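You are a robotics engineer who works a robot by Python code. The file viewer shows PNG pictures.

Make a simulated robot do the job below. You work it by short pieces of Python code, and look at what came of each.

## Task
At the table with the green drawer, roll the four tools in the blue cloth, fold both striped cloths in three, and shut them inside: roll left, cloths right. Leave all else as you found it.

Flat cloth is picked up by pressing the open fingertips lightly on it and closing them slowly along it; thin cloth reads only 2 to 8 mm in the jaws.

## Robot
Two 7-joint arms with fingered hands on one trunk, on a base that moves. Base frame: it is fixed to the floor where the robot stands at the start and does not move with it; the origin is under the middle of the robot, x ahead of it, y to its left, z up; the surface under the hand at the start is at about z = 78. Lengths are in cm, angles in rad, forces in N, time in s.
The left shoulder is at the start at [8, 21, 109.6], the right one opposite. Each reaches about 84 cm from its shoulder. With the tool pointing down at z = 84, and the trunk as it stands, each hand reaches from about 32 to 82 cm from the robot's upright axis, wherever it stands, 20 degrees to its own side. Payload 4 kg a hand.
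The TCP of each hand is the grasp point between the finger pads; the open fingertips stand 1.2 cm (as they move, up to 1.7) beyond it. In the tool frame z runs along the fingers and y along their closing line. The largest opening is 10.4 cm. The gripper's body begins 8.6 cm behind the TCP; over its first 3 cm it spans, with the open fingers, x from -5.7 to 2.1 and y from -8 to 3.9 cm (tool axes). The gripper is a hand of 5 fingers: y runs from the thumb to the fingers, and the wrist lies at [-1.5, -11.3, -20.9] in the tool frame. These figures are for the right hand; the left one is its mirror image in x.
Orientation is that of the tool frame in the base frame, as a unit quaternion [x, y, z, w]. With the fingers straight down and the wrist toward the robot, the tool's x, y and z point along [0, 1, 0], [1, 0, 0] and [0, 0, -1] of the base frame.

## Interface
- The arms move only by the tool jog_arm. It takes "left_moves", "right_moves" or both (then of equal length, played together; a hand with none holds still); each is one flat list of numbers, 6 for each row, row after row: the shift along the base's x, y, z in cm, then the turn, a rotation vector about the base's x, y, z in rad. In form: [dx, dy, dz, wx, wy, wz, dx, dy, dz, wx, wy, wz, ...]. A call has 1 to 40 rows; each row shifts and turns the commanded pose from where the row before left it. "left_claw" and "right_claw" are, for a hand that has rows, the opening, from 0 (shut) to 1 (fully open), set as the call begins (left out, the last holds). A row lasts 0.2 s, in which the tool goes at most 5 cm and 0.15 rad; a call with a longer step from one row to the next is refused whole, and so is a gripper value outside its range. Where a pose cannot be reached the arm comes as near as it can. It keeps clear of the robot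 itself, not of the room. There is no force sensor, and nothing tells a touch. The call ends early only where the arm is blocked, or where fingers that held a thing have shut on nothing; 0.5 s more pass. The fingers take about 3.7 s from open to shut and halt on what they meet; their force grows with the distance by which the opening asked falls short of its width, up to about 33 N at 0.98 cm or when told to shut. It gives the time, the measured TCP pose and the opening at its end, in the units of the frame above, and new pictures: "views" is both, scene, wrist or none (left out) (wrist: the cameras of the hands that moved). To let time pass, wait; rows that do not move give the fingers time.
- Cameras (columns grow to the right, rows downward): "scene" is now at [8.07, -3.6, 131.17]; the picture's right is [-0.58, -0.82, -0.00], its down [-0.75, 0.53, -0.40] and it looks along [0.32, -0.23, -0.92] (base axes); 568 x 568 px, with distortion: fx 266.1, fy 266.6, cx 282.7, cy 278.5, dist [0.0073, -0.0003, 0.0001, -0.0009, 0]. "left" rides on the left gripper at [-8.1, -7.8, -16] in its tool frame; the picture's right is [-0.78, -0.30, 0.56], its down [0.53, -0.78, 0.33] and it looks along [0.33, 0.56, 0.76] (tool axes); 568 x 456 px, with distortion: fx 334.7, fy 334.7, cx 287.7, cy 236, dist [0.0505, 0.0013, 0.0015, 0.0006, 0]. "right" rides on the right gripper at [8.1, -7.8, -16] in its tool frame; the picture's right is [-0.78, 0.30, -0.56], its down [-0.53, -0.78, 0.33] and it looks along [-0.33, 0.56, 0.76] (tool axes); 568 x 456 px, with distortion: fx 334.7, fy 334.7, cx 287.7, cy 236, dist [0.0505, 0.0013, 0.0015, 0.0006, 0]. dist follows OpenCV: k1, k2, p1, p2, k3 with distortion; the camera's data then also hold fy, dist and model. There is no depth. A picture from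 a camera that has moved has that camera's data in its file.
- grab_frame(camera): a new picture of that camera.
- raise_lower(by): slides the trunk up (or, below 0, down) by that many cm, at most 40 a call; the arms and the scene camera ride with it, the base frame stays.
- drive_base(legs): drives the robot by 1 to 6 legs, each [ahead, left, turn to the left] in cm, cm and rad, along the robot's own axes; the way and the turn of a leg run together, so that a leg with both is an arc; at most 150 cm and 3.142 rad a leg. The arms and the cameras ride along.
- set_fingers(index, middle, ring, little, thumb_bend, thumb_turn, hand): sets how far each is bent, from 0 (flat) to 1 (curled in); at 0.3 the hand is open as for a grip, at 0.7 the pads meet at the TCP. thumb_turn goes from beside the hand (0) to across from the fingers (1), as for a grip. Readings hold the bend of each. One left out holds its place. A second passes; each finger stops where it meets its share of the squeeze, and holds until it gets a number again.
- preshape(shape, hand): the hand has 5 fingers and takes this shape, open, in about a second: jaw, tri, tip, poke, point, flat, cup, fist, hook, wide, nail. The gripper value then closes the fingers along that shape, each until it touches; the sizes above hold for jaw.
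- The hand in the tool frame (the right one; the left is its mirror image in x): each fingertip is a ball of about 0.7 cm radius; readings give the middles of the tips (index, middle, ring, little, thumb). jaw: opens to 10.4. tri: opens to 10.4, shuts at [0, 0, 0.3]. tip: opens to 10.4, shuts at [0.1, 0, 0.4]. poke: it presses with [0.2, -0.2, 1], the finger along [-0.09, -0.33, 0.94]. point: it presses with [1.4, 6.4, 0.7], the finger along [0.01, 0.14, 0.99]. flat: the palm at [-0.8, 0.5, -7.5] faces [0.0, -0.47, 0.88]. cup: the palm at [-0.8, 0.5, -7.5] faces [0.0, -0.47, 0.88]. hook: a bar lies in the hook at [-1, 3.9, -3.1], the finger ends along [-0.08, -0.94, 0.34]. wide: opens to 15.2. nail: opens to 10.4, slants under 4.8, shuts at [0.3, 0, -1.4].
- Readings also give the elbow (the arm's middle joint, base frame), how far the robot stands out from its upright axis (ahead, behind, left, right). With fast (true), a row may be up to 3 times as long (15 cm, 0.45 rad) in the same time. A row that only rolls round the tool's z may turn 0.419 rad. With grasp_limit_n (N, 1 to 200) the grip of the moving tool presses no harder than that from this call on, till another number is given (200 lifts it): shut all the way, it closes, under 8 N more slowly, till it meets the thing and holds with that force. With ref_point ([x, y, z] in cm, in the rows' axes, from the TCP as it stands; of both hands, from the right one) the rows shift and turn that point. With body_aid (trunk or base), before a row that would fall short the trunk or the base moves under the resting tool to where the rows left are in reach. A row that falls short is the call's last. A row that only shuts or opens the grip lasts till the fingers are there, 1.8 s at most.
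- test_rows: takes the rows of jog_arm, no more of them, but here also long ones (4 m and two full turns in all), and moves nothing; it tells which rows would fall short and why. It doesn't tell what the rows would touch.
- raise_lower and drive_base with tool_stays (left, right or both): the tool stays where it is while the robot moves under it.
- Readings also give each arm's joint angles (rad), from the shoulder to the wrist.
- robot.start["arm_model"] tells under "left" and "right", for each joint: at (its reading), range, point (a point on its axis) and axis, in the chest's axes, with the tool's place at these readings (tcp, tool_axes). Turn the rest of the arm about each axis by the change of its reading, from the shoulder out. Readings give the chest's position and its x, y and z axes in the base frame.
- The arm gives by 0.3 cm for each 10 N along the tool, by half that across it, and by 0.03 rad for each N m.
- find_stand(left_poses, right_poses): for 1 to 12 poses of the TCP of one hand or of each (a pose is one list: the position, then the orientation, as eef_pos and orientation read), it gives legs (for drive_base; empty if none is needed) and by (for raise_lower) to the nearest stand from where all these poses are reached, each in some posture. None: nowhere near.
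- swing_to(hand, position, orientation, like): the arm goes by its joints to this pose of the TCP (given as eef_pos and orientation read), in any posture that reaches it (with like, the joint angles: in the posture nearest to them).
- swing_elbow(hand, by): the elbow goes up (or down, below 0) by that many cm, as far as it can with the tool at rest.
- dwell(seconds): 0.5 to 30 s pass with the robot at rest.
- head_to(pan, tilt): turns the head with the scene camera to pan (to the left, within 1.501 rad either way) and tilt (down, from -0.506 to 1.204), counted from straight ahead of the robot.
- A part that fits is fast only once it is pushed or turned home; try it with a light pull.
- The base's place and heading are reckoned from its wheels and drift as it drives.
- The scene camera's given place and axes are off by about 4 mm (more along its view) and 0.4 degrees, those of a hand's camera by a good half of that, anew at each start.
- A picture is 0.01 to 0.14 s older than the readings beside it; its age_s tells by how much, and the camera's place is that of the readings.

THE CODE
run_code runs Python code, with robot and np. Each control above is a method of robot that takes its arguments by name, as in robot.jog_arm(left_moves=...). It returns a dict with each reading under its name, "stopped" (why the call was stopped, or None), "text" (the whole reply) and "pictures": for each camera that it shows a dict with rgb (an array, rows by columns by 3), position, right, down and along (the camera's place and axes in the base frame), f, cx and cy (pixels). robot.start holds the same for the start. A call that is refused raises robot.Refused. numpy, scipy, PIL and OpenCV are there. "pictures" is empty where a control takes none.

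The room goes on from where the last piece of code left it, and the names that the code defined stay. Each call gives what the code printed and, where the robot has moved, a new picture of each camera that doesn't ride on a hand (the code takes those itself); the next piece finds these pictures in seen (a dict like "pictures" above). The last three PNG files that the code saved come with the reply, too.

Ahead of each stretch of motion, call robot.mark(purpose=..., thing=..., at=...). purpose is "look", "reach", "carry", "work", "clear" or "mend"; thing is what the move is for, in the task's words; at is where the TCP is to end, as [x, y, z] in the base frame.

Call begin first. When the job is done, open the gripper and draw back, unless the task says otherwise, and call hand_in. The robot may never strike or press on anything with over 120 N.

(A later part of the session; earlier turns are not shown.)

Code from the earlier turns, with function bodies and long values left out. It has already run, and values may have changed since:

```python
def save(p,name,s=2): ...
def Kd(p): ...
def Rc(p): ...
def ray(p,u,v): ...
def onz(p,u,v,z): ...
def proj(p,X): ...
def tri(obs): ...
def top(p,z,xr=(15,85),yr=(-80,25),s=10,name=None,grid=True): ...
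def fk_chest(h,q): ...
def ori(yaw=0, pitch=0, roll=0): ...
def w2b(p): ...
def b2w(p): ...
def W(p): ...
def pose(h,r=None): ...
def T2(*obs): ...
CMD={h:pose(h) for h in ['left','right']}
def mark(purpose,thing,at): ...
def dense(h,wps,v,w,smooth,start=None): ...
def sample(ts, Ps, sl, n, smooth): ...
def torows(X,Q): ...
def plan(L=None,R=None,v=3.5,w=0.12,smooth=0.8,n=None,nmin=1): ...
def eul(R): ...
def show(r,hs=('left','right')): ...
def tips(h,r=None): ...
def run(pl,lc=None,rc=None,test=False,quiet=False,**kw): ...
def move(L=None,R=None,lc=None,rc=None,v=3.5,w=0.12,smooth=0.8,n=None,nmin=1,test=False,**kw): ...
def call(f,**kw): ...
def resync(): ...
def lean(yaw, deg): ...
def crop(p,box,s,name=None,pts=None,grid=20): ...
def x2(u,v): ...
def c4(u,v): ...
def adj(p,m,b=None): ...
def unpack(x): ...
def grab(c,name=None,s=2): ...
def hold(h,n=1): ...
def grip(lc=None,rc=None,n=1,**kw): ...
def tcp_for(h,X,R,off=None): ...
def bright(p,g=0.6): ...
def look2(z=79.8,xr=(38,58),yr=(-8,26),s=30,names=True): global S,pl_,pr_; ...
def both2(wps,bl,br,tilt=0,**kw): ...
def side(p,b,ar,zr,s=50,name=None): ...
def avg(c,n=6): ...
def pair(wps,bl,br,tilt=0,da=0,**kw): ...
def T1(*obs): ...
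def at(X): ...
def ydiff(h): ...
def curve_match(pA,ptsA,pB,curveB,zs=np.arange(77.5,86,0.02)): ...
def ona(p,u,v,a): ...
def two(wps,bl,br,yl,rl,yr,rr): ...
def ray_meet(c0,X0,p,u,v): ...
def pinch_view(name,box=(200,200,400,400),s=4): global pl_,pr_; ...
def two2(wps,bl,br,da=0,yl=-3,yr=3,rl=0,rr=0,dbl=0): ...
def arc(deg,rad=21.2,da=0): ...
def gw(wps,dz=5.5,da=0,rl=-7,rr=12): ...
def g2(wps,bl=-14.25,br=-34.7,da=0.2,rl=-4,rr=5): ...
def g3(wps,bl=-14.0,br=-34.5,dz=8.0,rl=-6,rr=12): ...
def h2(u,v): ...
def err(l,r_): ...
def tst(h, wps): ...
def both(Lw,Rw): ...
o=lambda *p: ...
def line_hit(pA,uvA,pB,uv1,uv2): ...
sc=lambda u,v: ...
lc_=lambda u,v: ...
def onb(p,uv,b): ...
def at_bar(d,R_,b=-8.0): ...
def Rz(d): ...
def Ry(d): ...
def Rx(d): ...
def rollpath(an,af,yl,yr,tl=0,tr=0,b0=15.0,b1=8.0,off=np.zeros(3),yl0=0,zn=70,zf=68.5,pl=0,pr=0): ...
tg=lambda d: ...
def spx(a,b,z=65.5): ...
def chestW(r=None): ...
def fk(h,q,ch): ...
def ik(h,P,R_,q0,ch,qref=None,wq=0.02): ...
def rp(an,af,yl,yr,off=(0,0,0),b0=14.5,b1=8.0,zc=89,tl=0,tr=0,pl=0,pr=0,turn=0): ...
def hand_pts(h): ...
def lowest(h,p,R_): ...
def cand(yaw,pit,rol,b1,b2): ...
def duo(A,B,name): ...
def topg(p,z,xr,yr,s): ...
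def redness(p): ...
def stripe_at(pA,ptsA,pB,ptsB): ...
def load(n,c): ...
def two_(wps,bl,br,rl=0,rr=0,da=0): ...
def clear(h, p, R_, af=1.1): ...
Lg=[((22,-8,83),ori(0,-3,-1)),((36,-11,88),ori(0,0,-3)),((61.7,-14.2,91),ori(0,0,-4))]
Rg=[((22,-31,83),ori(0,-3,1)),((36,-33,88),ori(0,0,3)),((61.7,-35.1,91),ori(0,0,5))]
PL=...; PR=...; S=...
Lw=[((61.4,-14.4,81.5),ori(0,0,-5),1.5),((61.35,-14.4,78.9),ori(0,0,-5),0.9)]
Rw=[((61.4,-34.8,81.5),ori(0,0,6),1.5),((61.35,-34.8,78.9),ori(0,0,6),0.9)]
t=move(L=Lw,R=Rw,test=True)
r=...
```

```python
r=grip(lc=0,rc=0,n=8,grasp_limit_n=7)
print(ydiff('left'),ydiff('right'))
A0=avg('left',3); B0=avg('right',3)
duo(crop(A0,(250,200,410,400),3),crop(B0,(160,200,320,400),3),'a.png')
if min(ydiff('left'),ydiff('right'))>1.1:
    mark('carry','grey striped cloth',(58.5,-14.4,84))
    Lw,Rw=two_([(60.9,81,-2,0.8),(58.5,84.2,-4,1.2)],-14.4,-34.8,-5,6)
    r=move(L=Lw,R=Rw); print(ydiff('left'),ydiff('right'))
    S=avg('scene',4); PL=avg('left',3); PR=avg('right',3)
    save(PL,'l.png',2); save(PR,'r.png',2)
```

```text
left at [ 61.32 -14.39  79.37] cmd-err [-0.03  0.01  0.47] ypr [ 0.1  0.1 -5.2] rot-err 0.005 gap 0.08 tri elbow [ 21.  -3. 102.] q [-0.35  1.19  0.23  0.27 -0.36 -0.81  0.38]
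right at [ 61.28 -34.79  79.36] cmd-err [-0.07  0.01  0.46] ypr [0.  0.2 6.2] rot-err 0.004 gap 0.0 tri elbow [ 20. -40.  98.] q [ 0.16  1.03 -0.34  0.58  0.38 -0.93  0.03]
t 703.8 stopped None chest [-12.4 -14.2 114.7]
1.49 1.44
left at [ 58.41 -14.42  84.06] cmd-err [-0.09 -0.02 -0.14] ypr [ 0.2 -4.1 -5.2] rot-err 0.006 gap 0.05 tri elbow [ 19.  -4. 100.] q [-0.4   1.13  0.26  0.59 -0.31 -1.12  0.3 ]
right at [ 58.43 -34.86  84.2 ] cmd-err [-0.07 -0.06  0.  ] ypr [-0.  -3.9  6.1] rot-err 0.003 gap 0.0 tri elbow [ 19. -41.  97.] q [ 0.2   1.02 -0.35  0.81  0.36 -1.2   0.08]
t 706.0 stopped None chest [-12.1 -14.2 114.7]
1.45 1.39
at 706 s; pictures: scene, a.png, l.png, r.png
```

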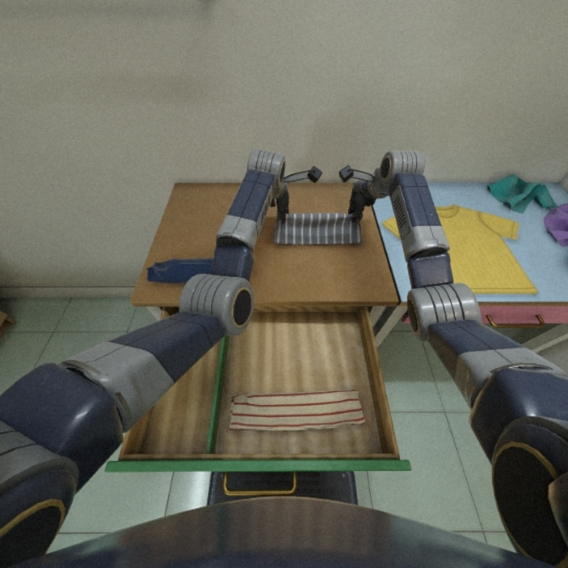

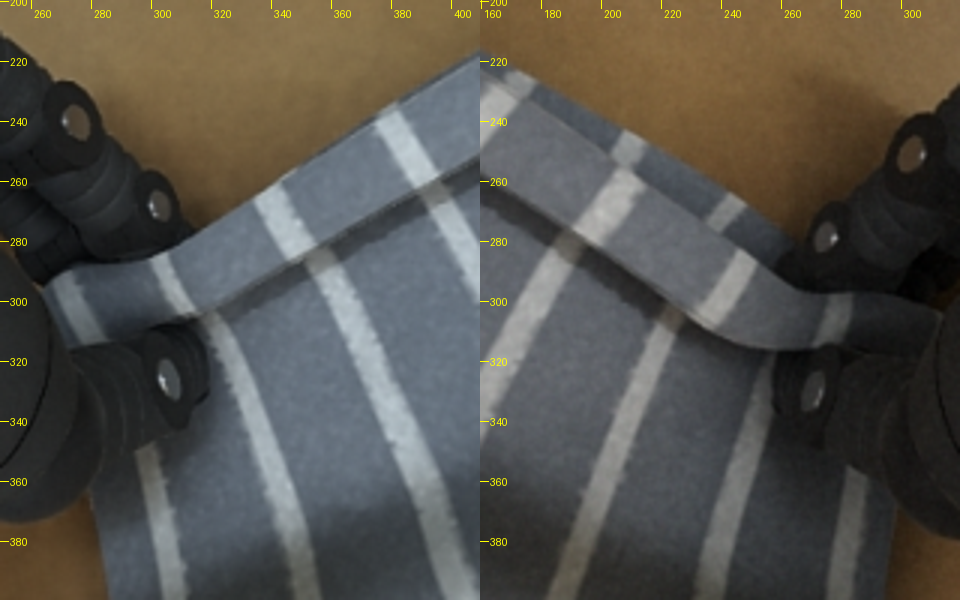

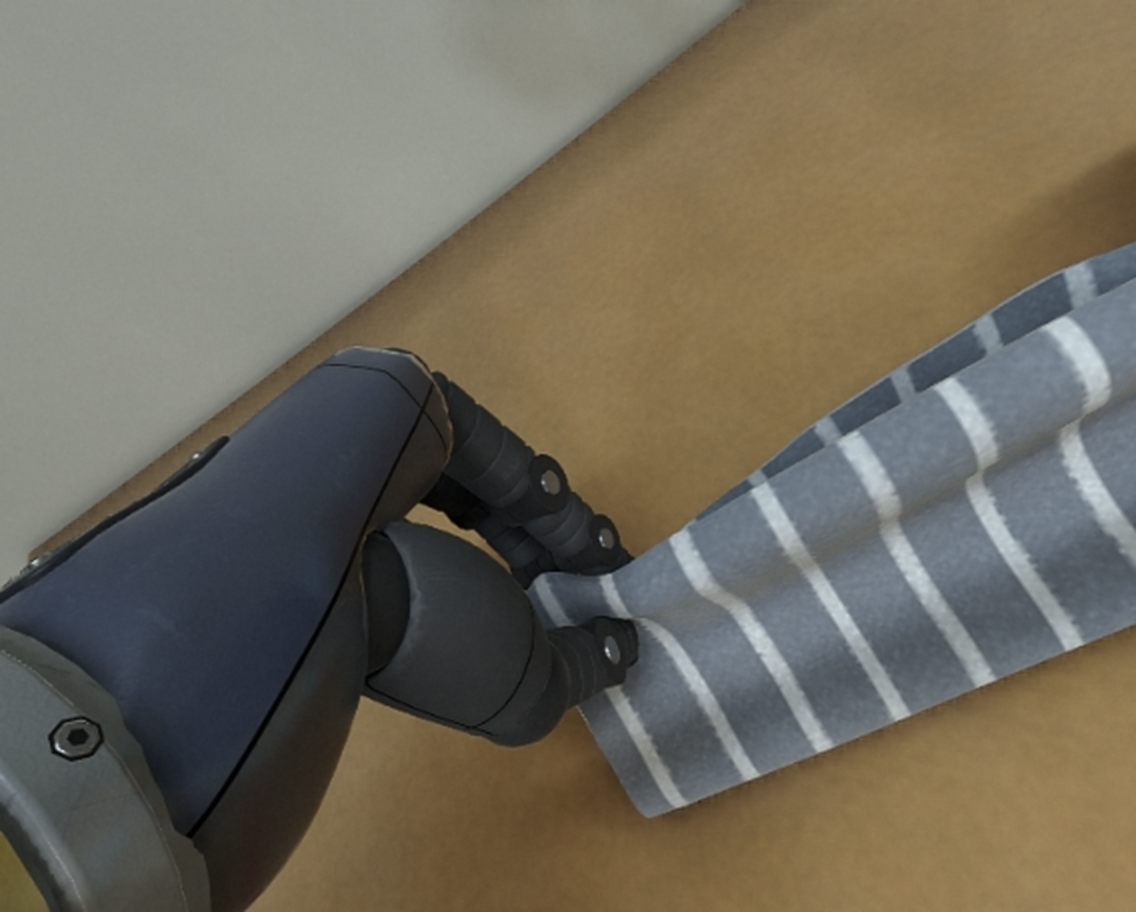

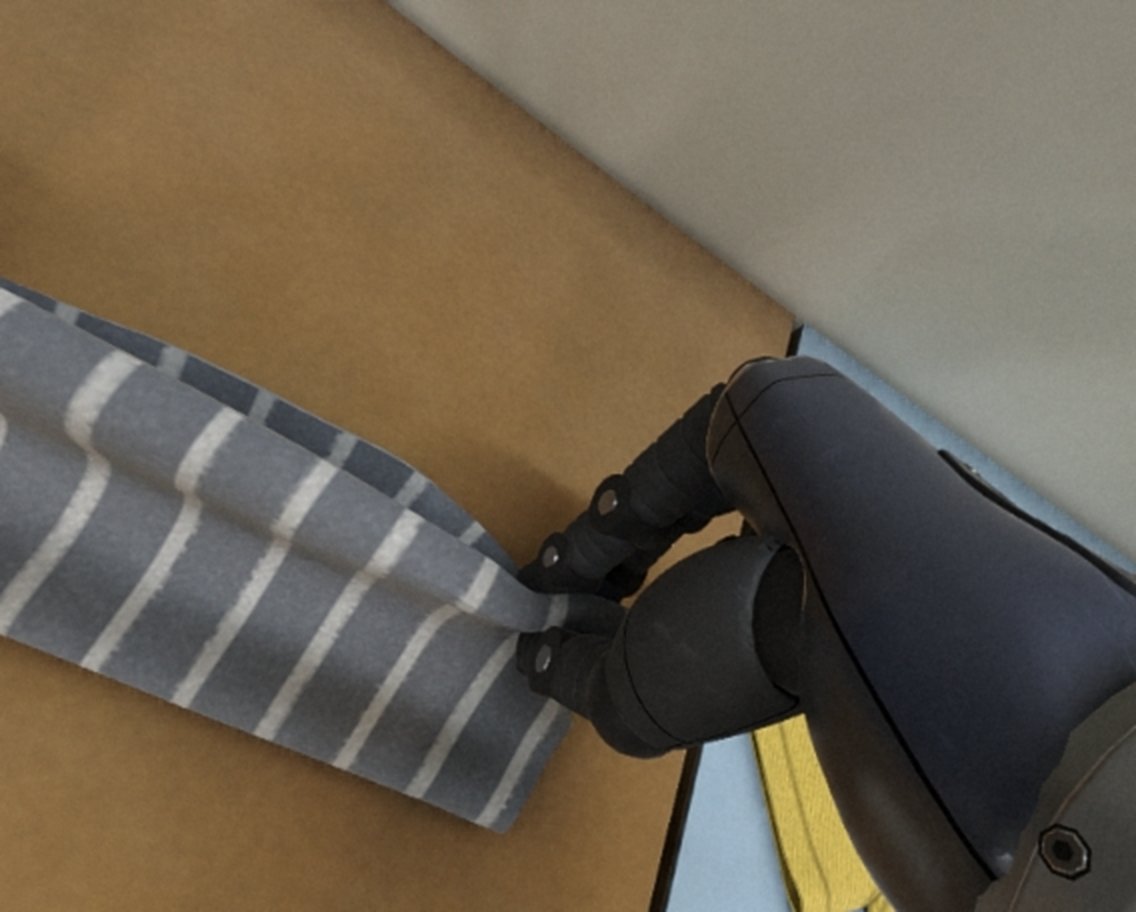

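```python
Lw=[((53.5,-14.2,88.5),ori(0,-2,-5),1.6),((46,-13,90),ori(0,0,-5),2.4),((32,-9.5,89.5),ori(0,0,-5),2.6),((23.5,-7.6,84),ori(0,-2,-5),2.4),((21.5,-7.4,74.8),ori(0,-6,-5),1.8)]
Rw=[((p[0],p[1]-20.4,p[2]),ori(0,eul(R_)[1],6),v) for p,R_,v in Lw]
for (pl_,Rl,_),(pr_,Rr,_) in zip(*two_([(21.5,74.8,-6,1),(23.8,71.5,-10,1),(25.6,67.4,-14,1),(26.5,68,-12,1),(26.5,72,-6,1)],-7.4,-27.8,-5,6)): print(pl_,clear('left',pl_,Rl),clear('right',pr_,Rr))
t=move(L=Lw,R=Rw,test=True)
if 'every row' in t['text']:
    mark('carry','grey striped cloth',(21.5,-7.4,74.8))
    r=move(L=Lw,R=Rw); print(ydiff('left'),ydiff('right'))
    S=avg('scene',4); PL=avg('left',3); PR=avg('right',3)
    save(PL,'l.png',2); save(PR,'r.png',2); top(S,66.3,xr=(-2,40),yr=(-45,10),s=18,name='s.png')
```

```text
(21.5, -7.4, 74.8) {} {}
(23.8, -7.4, 71.5) {} {}
(25.6, -7.4, 67.4) {'div': 2.7, 'top': 1.0} {'rwall': 2.4, 'top': 1.0}
(26.5, -7.4, 68) {'div': 2.8, 'top': 0.5} {'rwall': 2.7, 'top': 0.5}
(26.5, -7.4, 72) {'top': 2.3} {'top': 2.3}
25 rows: every row is in reach
left fingertips at the last pose, as now bent (base frame): [[17.3, -15.1, 74.4], [17.8, -13.3, 74.2], [18.9, -11.3, 80.9], [19.3, -10.2, 81.3], [16.2, -13.7, 74.5]]
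right fingertips at the last pose, as now bent (base frame): [[11.0, -32.7, 74.5], [10.4, -34.3, 74.4], [9.9, -36.6, 81.1], [9.4, -37.7, 81.5], [9.4, -33.0, 74.6]]
left at [21.49 -7.37 74.63] cmd-err [-0.01  0.03 -0.17] ypr [ 0.4 -6.3 -5.4] rot-err 0.010 gap 0.05 tri elbow [-10.  13.  86.] q [-0.82 -0.21  0.22  2.08 -0.2  -1.38  0.64]
right at [ 21.49 -27.87  74.79] cmd-err [-0.01 -0.07 -0.01] ypr [-0.  -6.1  6.1] rot-err 0.003 gap 0.0 tri elbow [-16. -32.  87.] q [ 0.37 -0.35 -0.44  2.15 -0.06 -1.28  0.04]
t 712.1 stopped None chest [-12.4 -14.1 114.6]
1.45 1.39
at 712 s; pictures: scene, l.png, r.png, s.png
```

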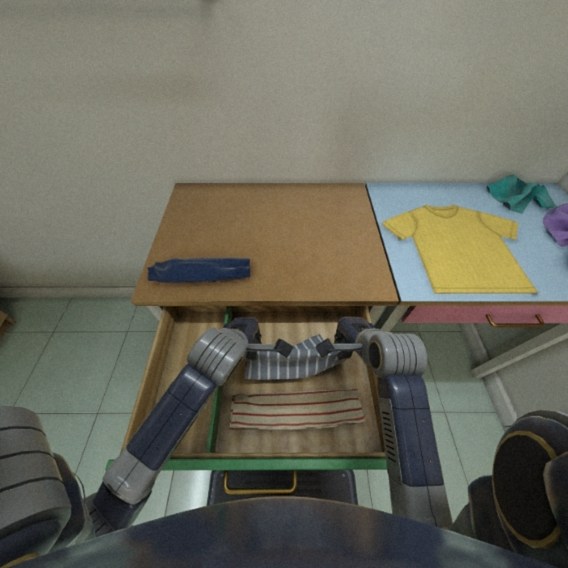

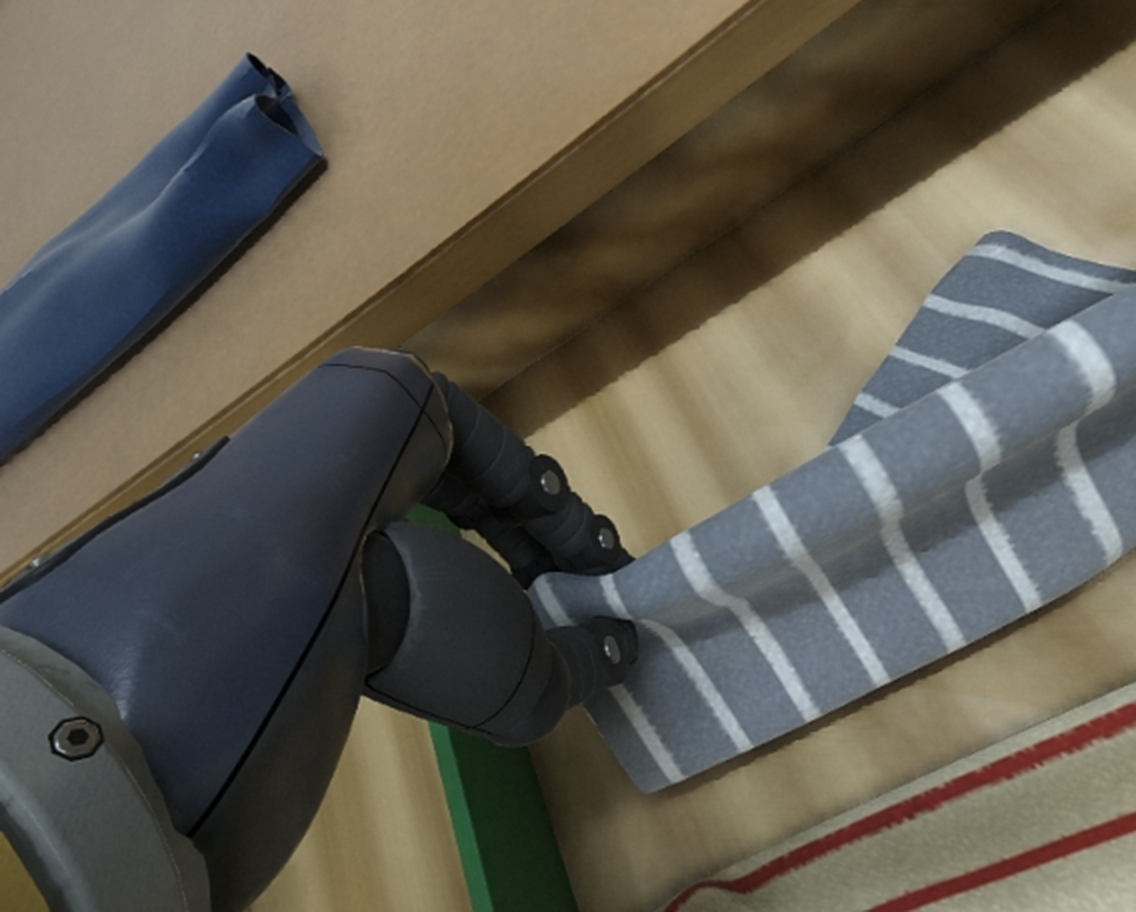

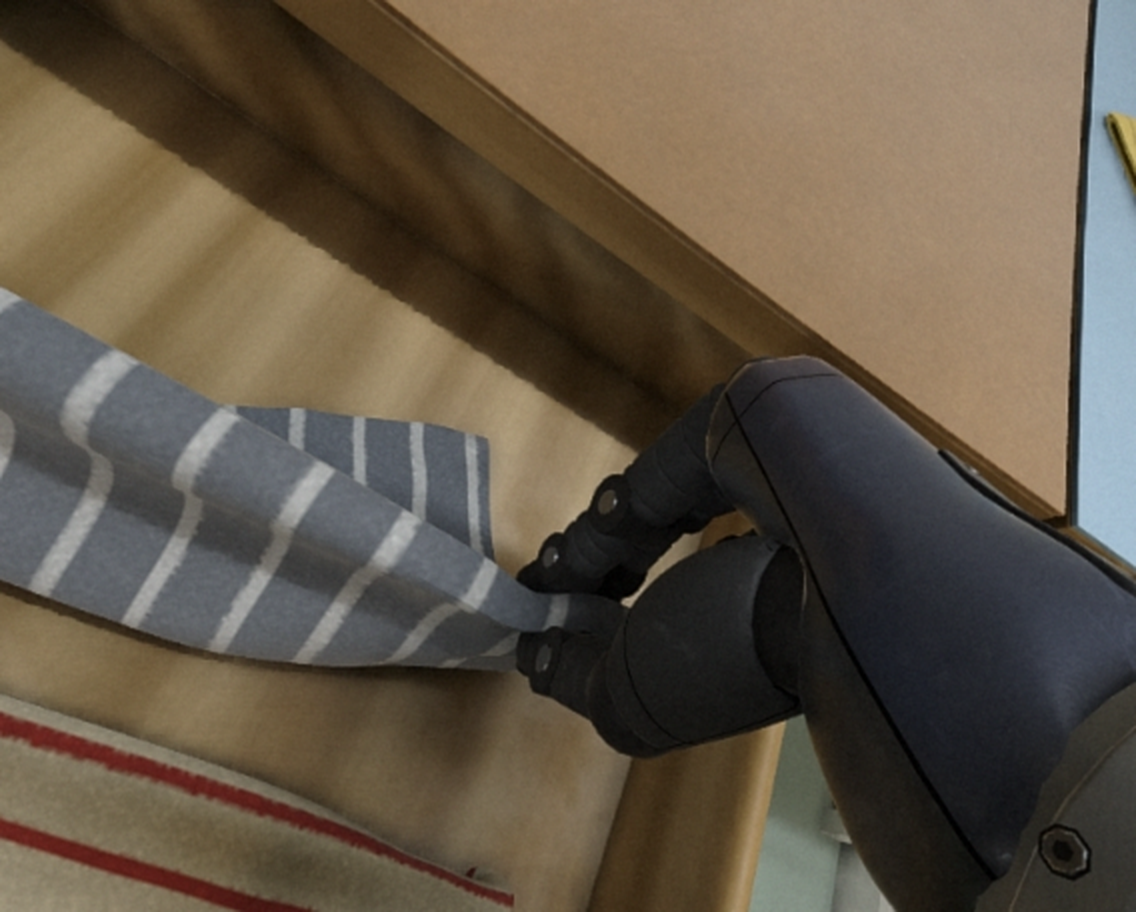

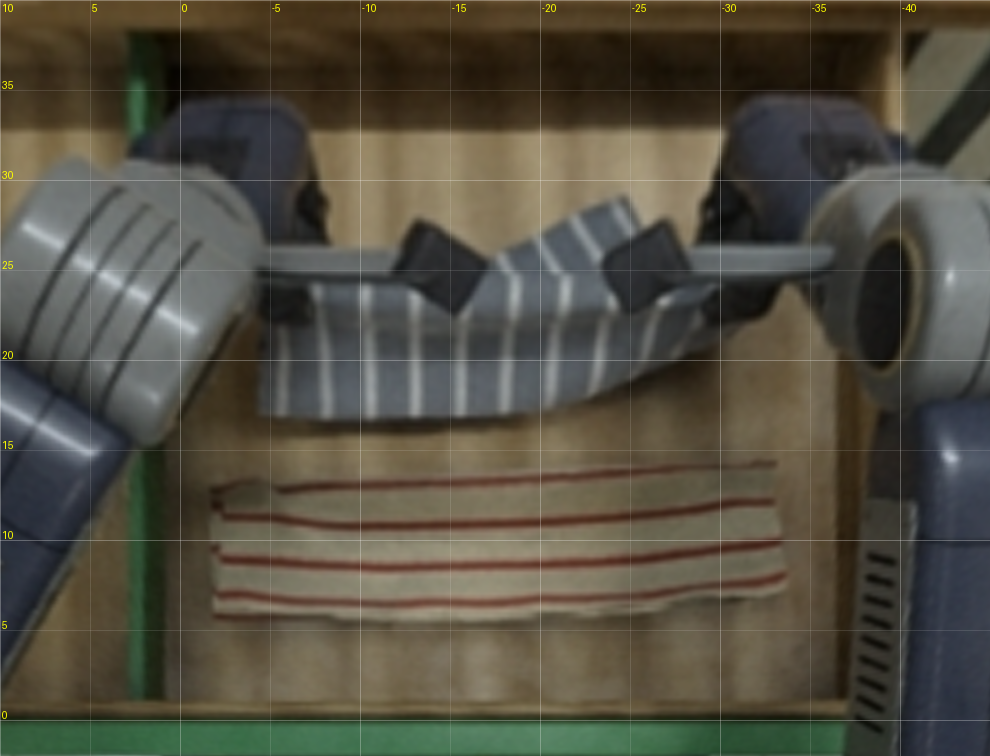

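```python
def pr2(wps): return [((a,b,z),ori(0,p,rl),v) for a,b,z,p,rl,rr,v in wps],[((a,b-20.4,z),ori(0,p,rr),v) for a,b,z,p,rl,rr,v in wps]
full=[(22.6,-5.2,72.6,-8,-4,7,0.9),(24.0,-3.3,70.6,-10,-2,8,0.8),(25.6,-2.4,68.6,-12,-2,8,0.7)]
for (pl_,Rl,_),(pr_,Rr,_) in zip(*pr2(full)): print(pl_,clear('left',pl_,Rl),clear('right',pr_,Rr))
Lw,Rw=pr2(full); t=move(L=Lw,R=Rw,test=True)
if 'every row' in t['text']:
    mark('mend','grey striped cloth',(24.0,-3.3,70.6))
    r=move(L=Lw[:2],R=Rw[:2]); print(ydiff('left'),ydiff('right'))
    S=avg('scene',4); PL=avg('left',3); PR=avg('right',3)
    save(PL,'l.png',2); save(PR,'r.png',2); top(S,66.0,xr=(-2,40),yr=(-45,10),s=18,name='s.png')
```

```text
(22.6, -5.2, 72.6) {} {}
(24.0, -3.3, 70.6) {'div': 2.7} {}
(25.6, -2.4, 68.6) {'div': 0.4, 'top': 1.7} {'top': 1.4}
14 rows: every row is in reach
left fingertips at the last pose, as now bent (base frame): [[22.9, -11.7, 68.2], [23.4, -10.0, 68.0], [25.0, -8.6, 74.8], [25.4, -7.4, 75.3], [21.8, -10.4, 68.5]]
right fingertips at the last pose, as now bent (base frame): [[16.5, -29.4, 68.4], [16.0, -31.0, 68.2], [16.1, -33.7, 74.7], [15.6, -34.9, 75.1], [15.0, -29.7, 68.6]]
left at [24.05 -3.29 70.45] cmd-err [ 0.05  0.01 -0.15] ypr [ 0.2 -9.7 -2.4] rot-err 0.009 gap 0.05 tri elbow [-10.  11.  86.] q [-0.74 -0.18  0.34  1.92 -0.1  -1.31  0.44]
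right at [ 24.04 -23.76  70.51] cmd-err [ 0.04 -0.06 -0.09] ypr [ 0.1 -9.7  7.8] rot-err 0.006 gap 0.0 tri elbow [-13. -33.  86.] q [ 0.35 -0.21 -0.56  1.92 -0.08 -1.25  0.21]
t 714.4 stopped None chest [-12.4 -14.1 114.6]
1.45 1.39
at 715 s; pictures: scene, l.png, r.png, s.png
```

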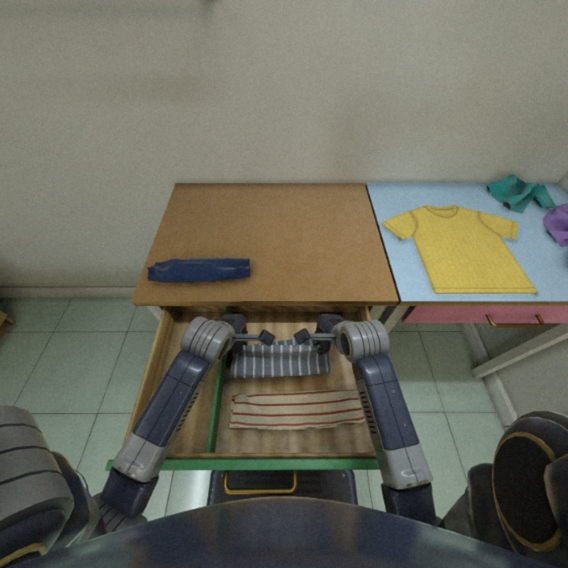

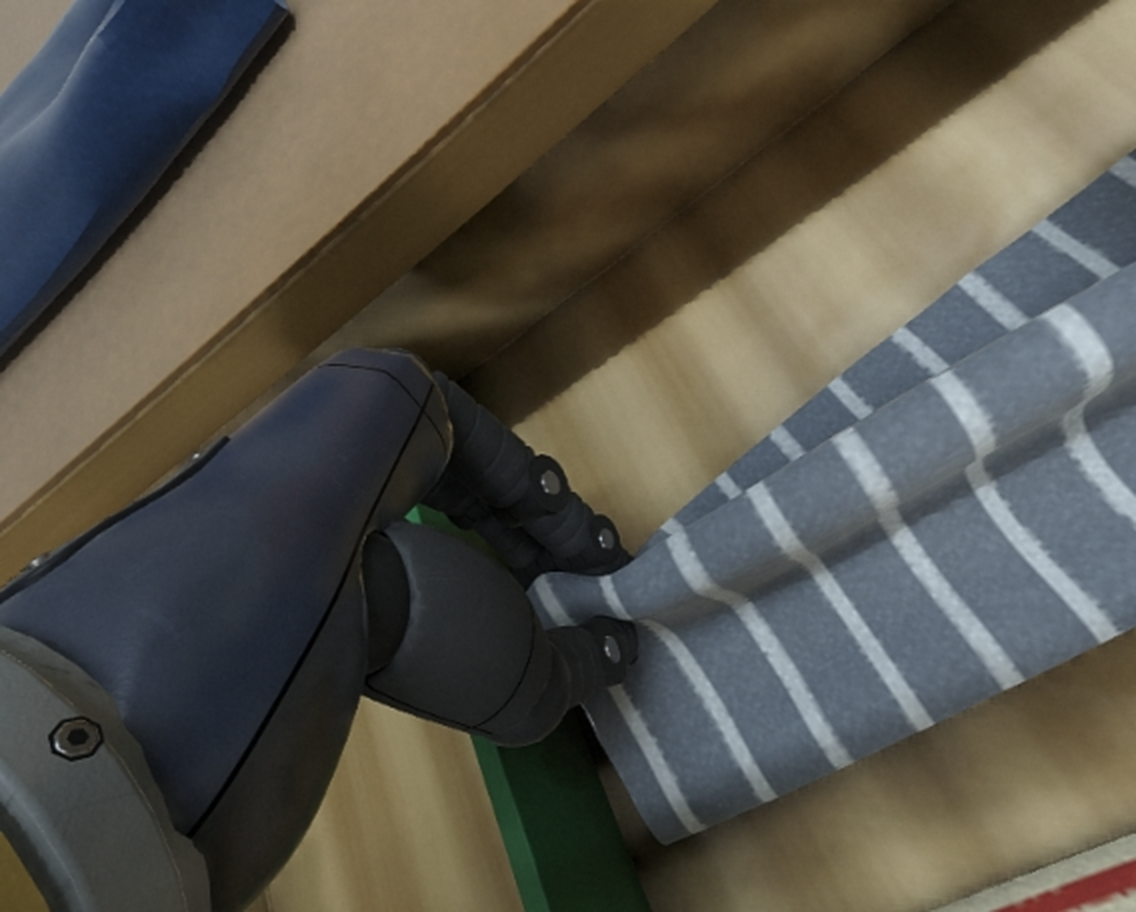

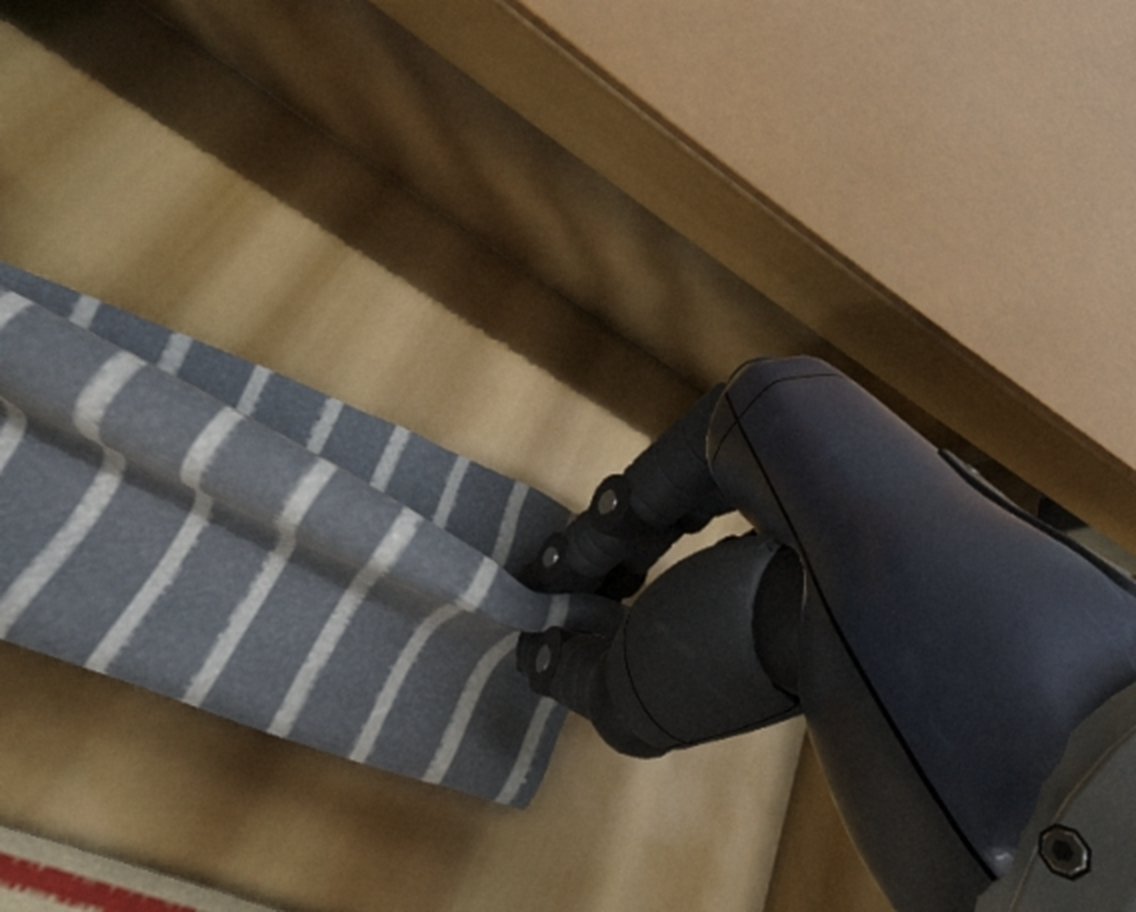

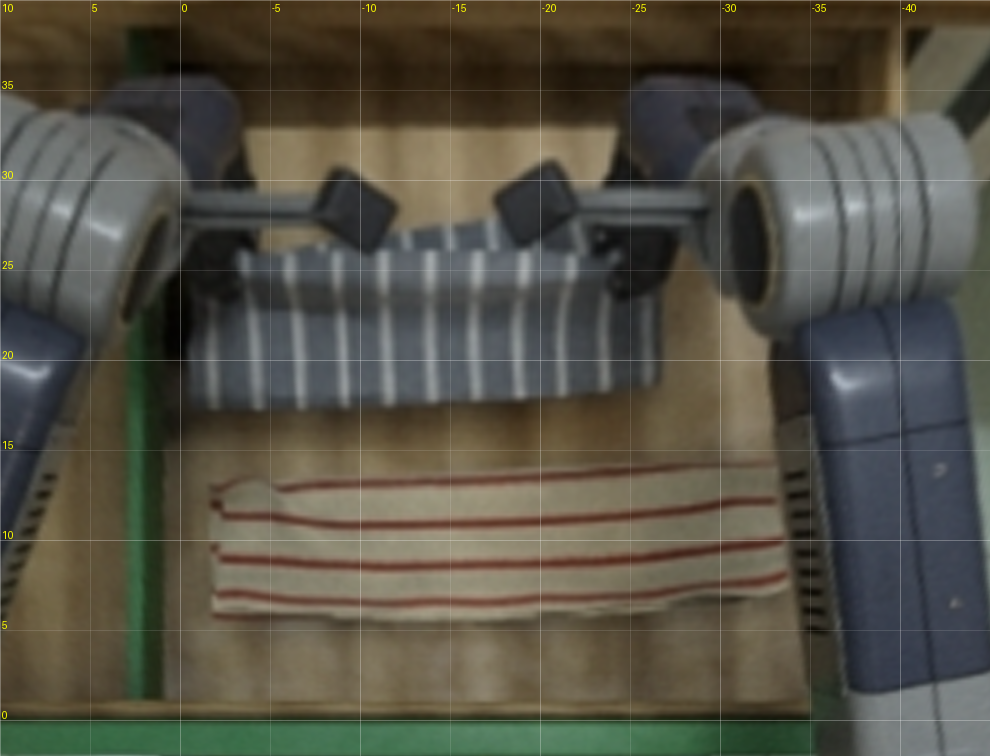

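```python
Lw=[((25.1,-2.7,69.3),ori(0,-11,-1),0.7),((25.6,-2.7,68.4),ori(0,-12,0),0.6)]
Rw=[((25.5,-23.1,68.9),ori(0,-10,9),0.7),((26.2,-23.05,67.6),ori(0,-10,10),0.6)]
for (pl_,Rl,_),(pr_,Rr,_) in zip(Lw,Rw): print(pl_,clear('left',pl_,Rl),clear('right',pr_,Rr))
t=move(L=Lw,R=Rw,test=True)
if 'every row' in t['text']:
    mark('carry','grey striped cloth',(25.6,-2.7,68.4))
    r=move(L=Lw,R=Rw); print(ydiff('left'),ydiff('right'))
    S=avg('scene',4); PL=avg('left',3); PR=avg('right',3)
    save(PL,'l.png',2); save(PR,'r.png',2); top(S,66.3,xr=(-2,40),yr=(-45,10),s=18,name='s.png')
```

```text
(25.1, -2.7, 69.3) {'div': 1.3, 'top': 2.6} {'top': 1.9}
(25.6, -2.7, 68.4) {'div': 0.6, 'top': 1.7} {'top': 1.1}
8 rows: every row is in reach
left fingertips at the last pose, as now bent (base frame): [[22.8, -12.0, 67.9], [23.3, -10.3, 67.9], [24.8, -9.1, 74.7], [25.2, -7.9, 75.2], [21.7, -10.7, 68.3]]
right fingertips at the last pose, as now bent (base frame): [[17.0, -29.8, 67.4], [16.4, -31.4, 67.1], [16.3, -34.3, 73.6], [15.7, -35.4, 73.9], [15.4, -30.1, 67.5]]
left at [25.57 -2.63 68.26] cmd-err [-0.03  0.07 -0.14] ypr [  0.1 -11.9  -0.5] rot-err 0.009 gap 0.05 tri elbow [-9. 10. 85.] q [-0.72 -0.11  0.37  1.81 -0.11 -1.3   0.38]
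right at [ 26.17 -23.16  67.6 ] cmd-err [-0.03 -0.11  0.  ] ypr [ -0.1 -10.1   9.9] rot-err 0.003 gap 0.0 tri elbow [-11. -34.  85.] q [ 0.35 -0.15 -0.56  1.78 -0.01 -1.16  0.22]
t 716.6 stopped None chest [-12.4 -14.1 114.6]
1.45 1.39
at 717 s; pictures: scene, l.png, r.png, s.png
```

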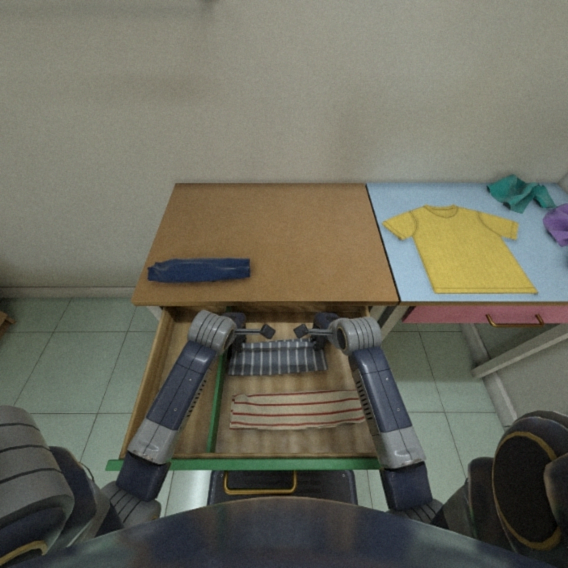

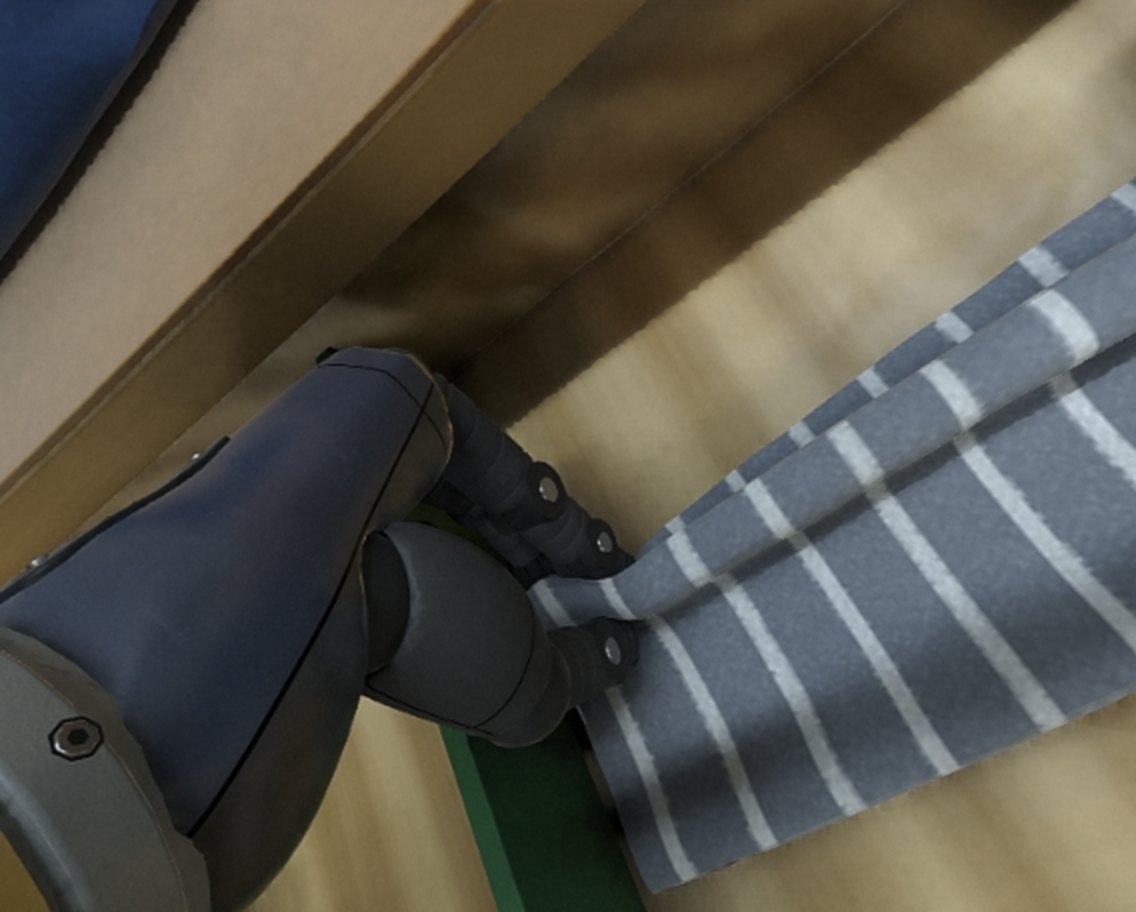

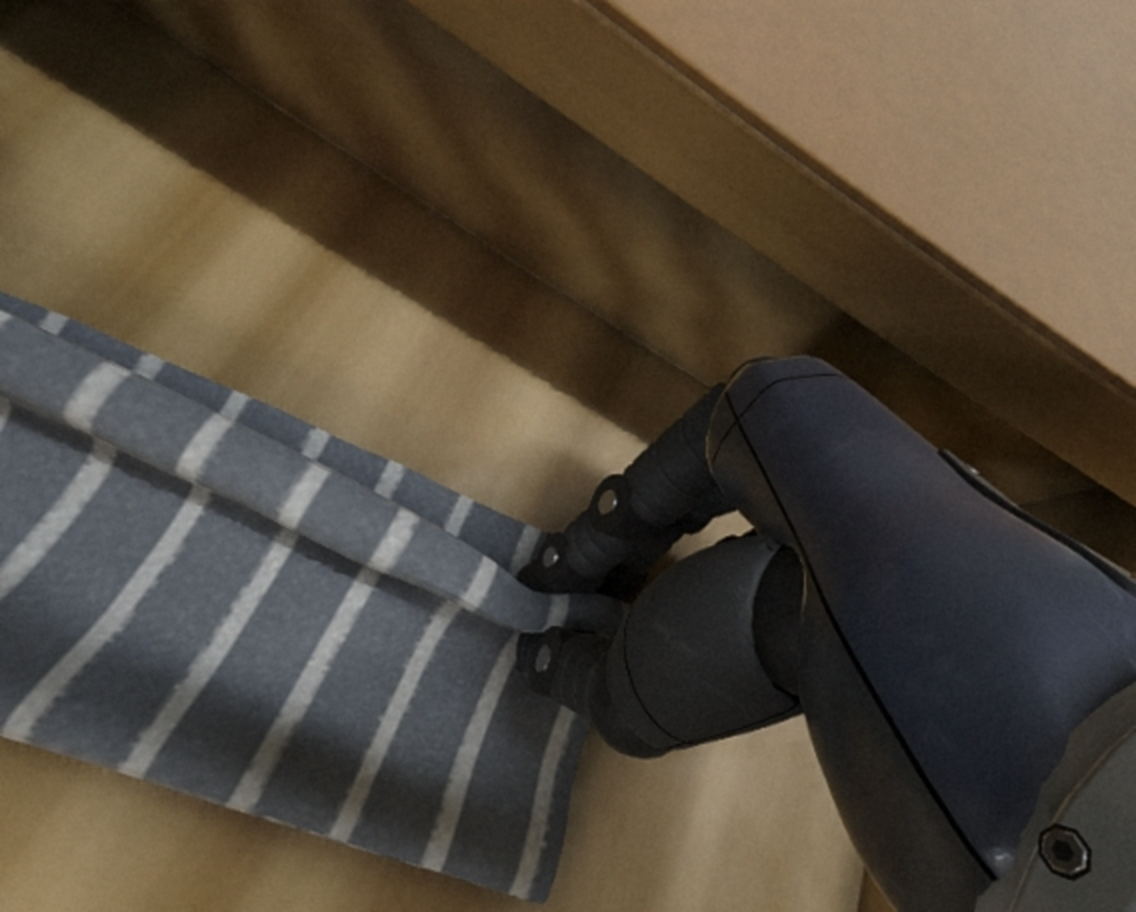

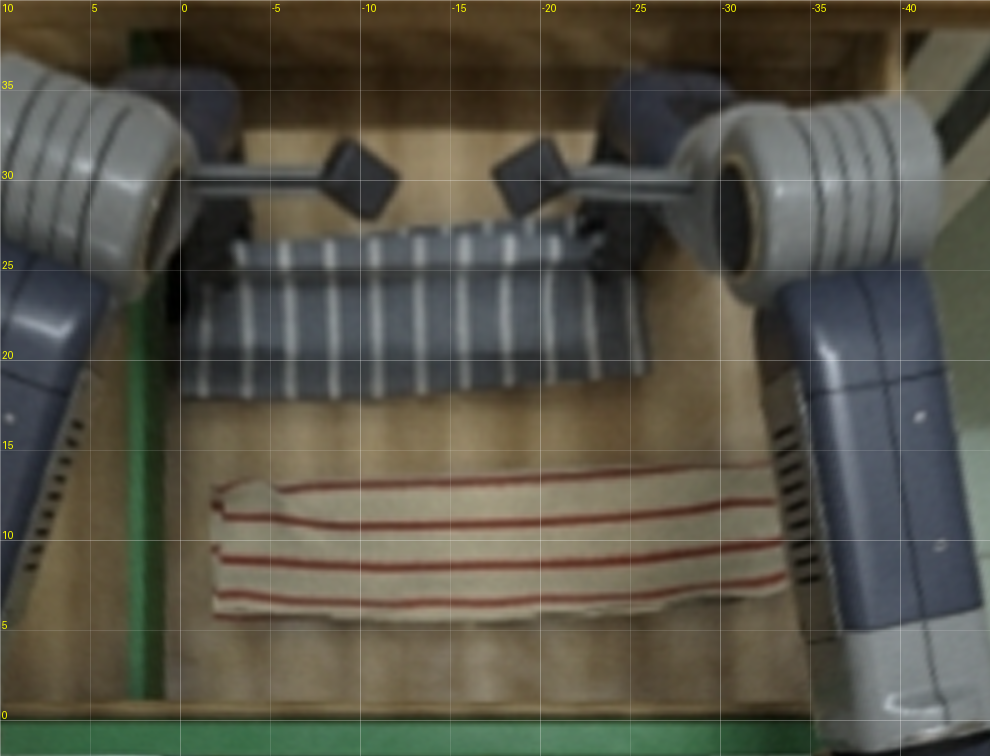

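```python
Lw=[((27.3,-2.8,68.5),ori(0,-4,0))]; Rw=[((27.7,-23.1,68.0),ori(0,-3,10))]
print(clear('left',*Lw[0]),clear('right',*Rw[0]))
mark('clear','grey striped cloth',(27.3,-2.8,68.5))
r=move(L=Lw,R=Rw,lc=2.2,rc=2.2,n=5)
S=avg('scene',4); PL=avg('left',3); PR=avg('right',3)
save(PL,'l.png',2); save(PR,'r.png',2); top(S,66.3,xr=(-2,40),yr=(-45,10),s=18,name='s.png')
```

```text
{'div': 1.1, 'top': 1.4} {'top': 1.0}
left at [27.29 -2.73 68.36] cmd-err [-0.01  0.07 -0.14] ypr [ 0.  -4.2 -0.2] rot-err 0.004 gap 2.25 tri elbow [-10.  11.  85.] q [-0.74 -0.16  0.34  1.81 -0.18 -1.14  0.46]
right at [ 27.63 -23.18  67.98] cmd-err [-0.07 -0.08 -0.02] ypr [ 0.2 -3.3  9.7] rot-err 0.008 gap 2.26 tri elbow [-12. -34.  86.] q [ 0.35 -0.2  -0.55  1.79 -0.06 -1.01  0.22]
t 718.2 stopped None chest [-12.4 -14.1 114.6]
at 718 s; pictures: scene, l.png, r.png, s.png
```

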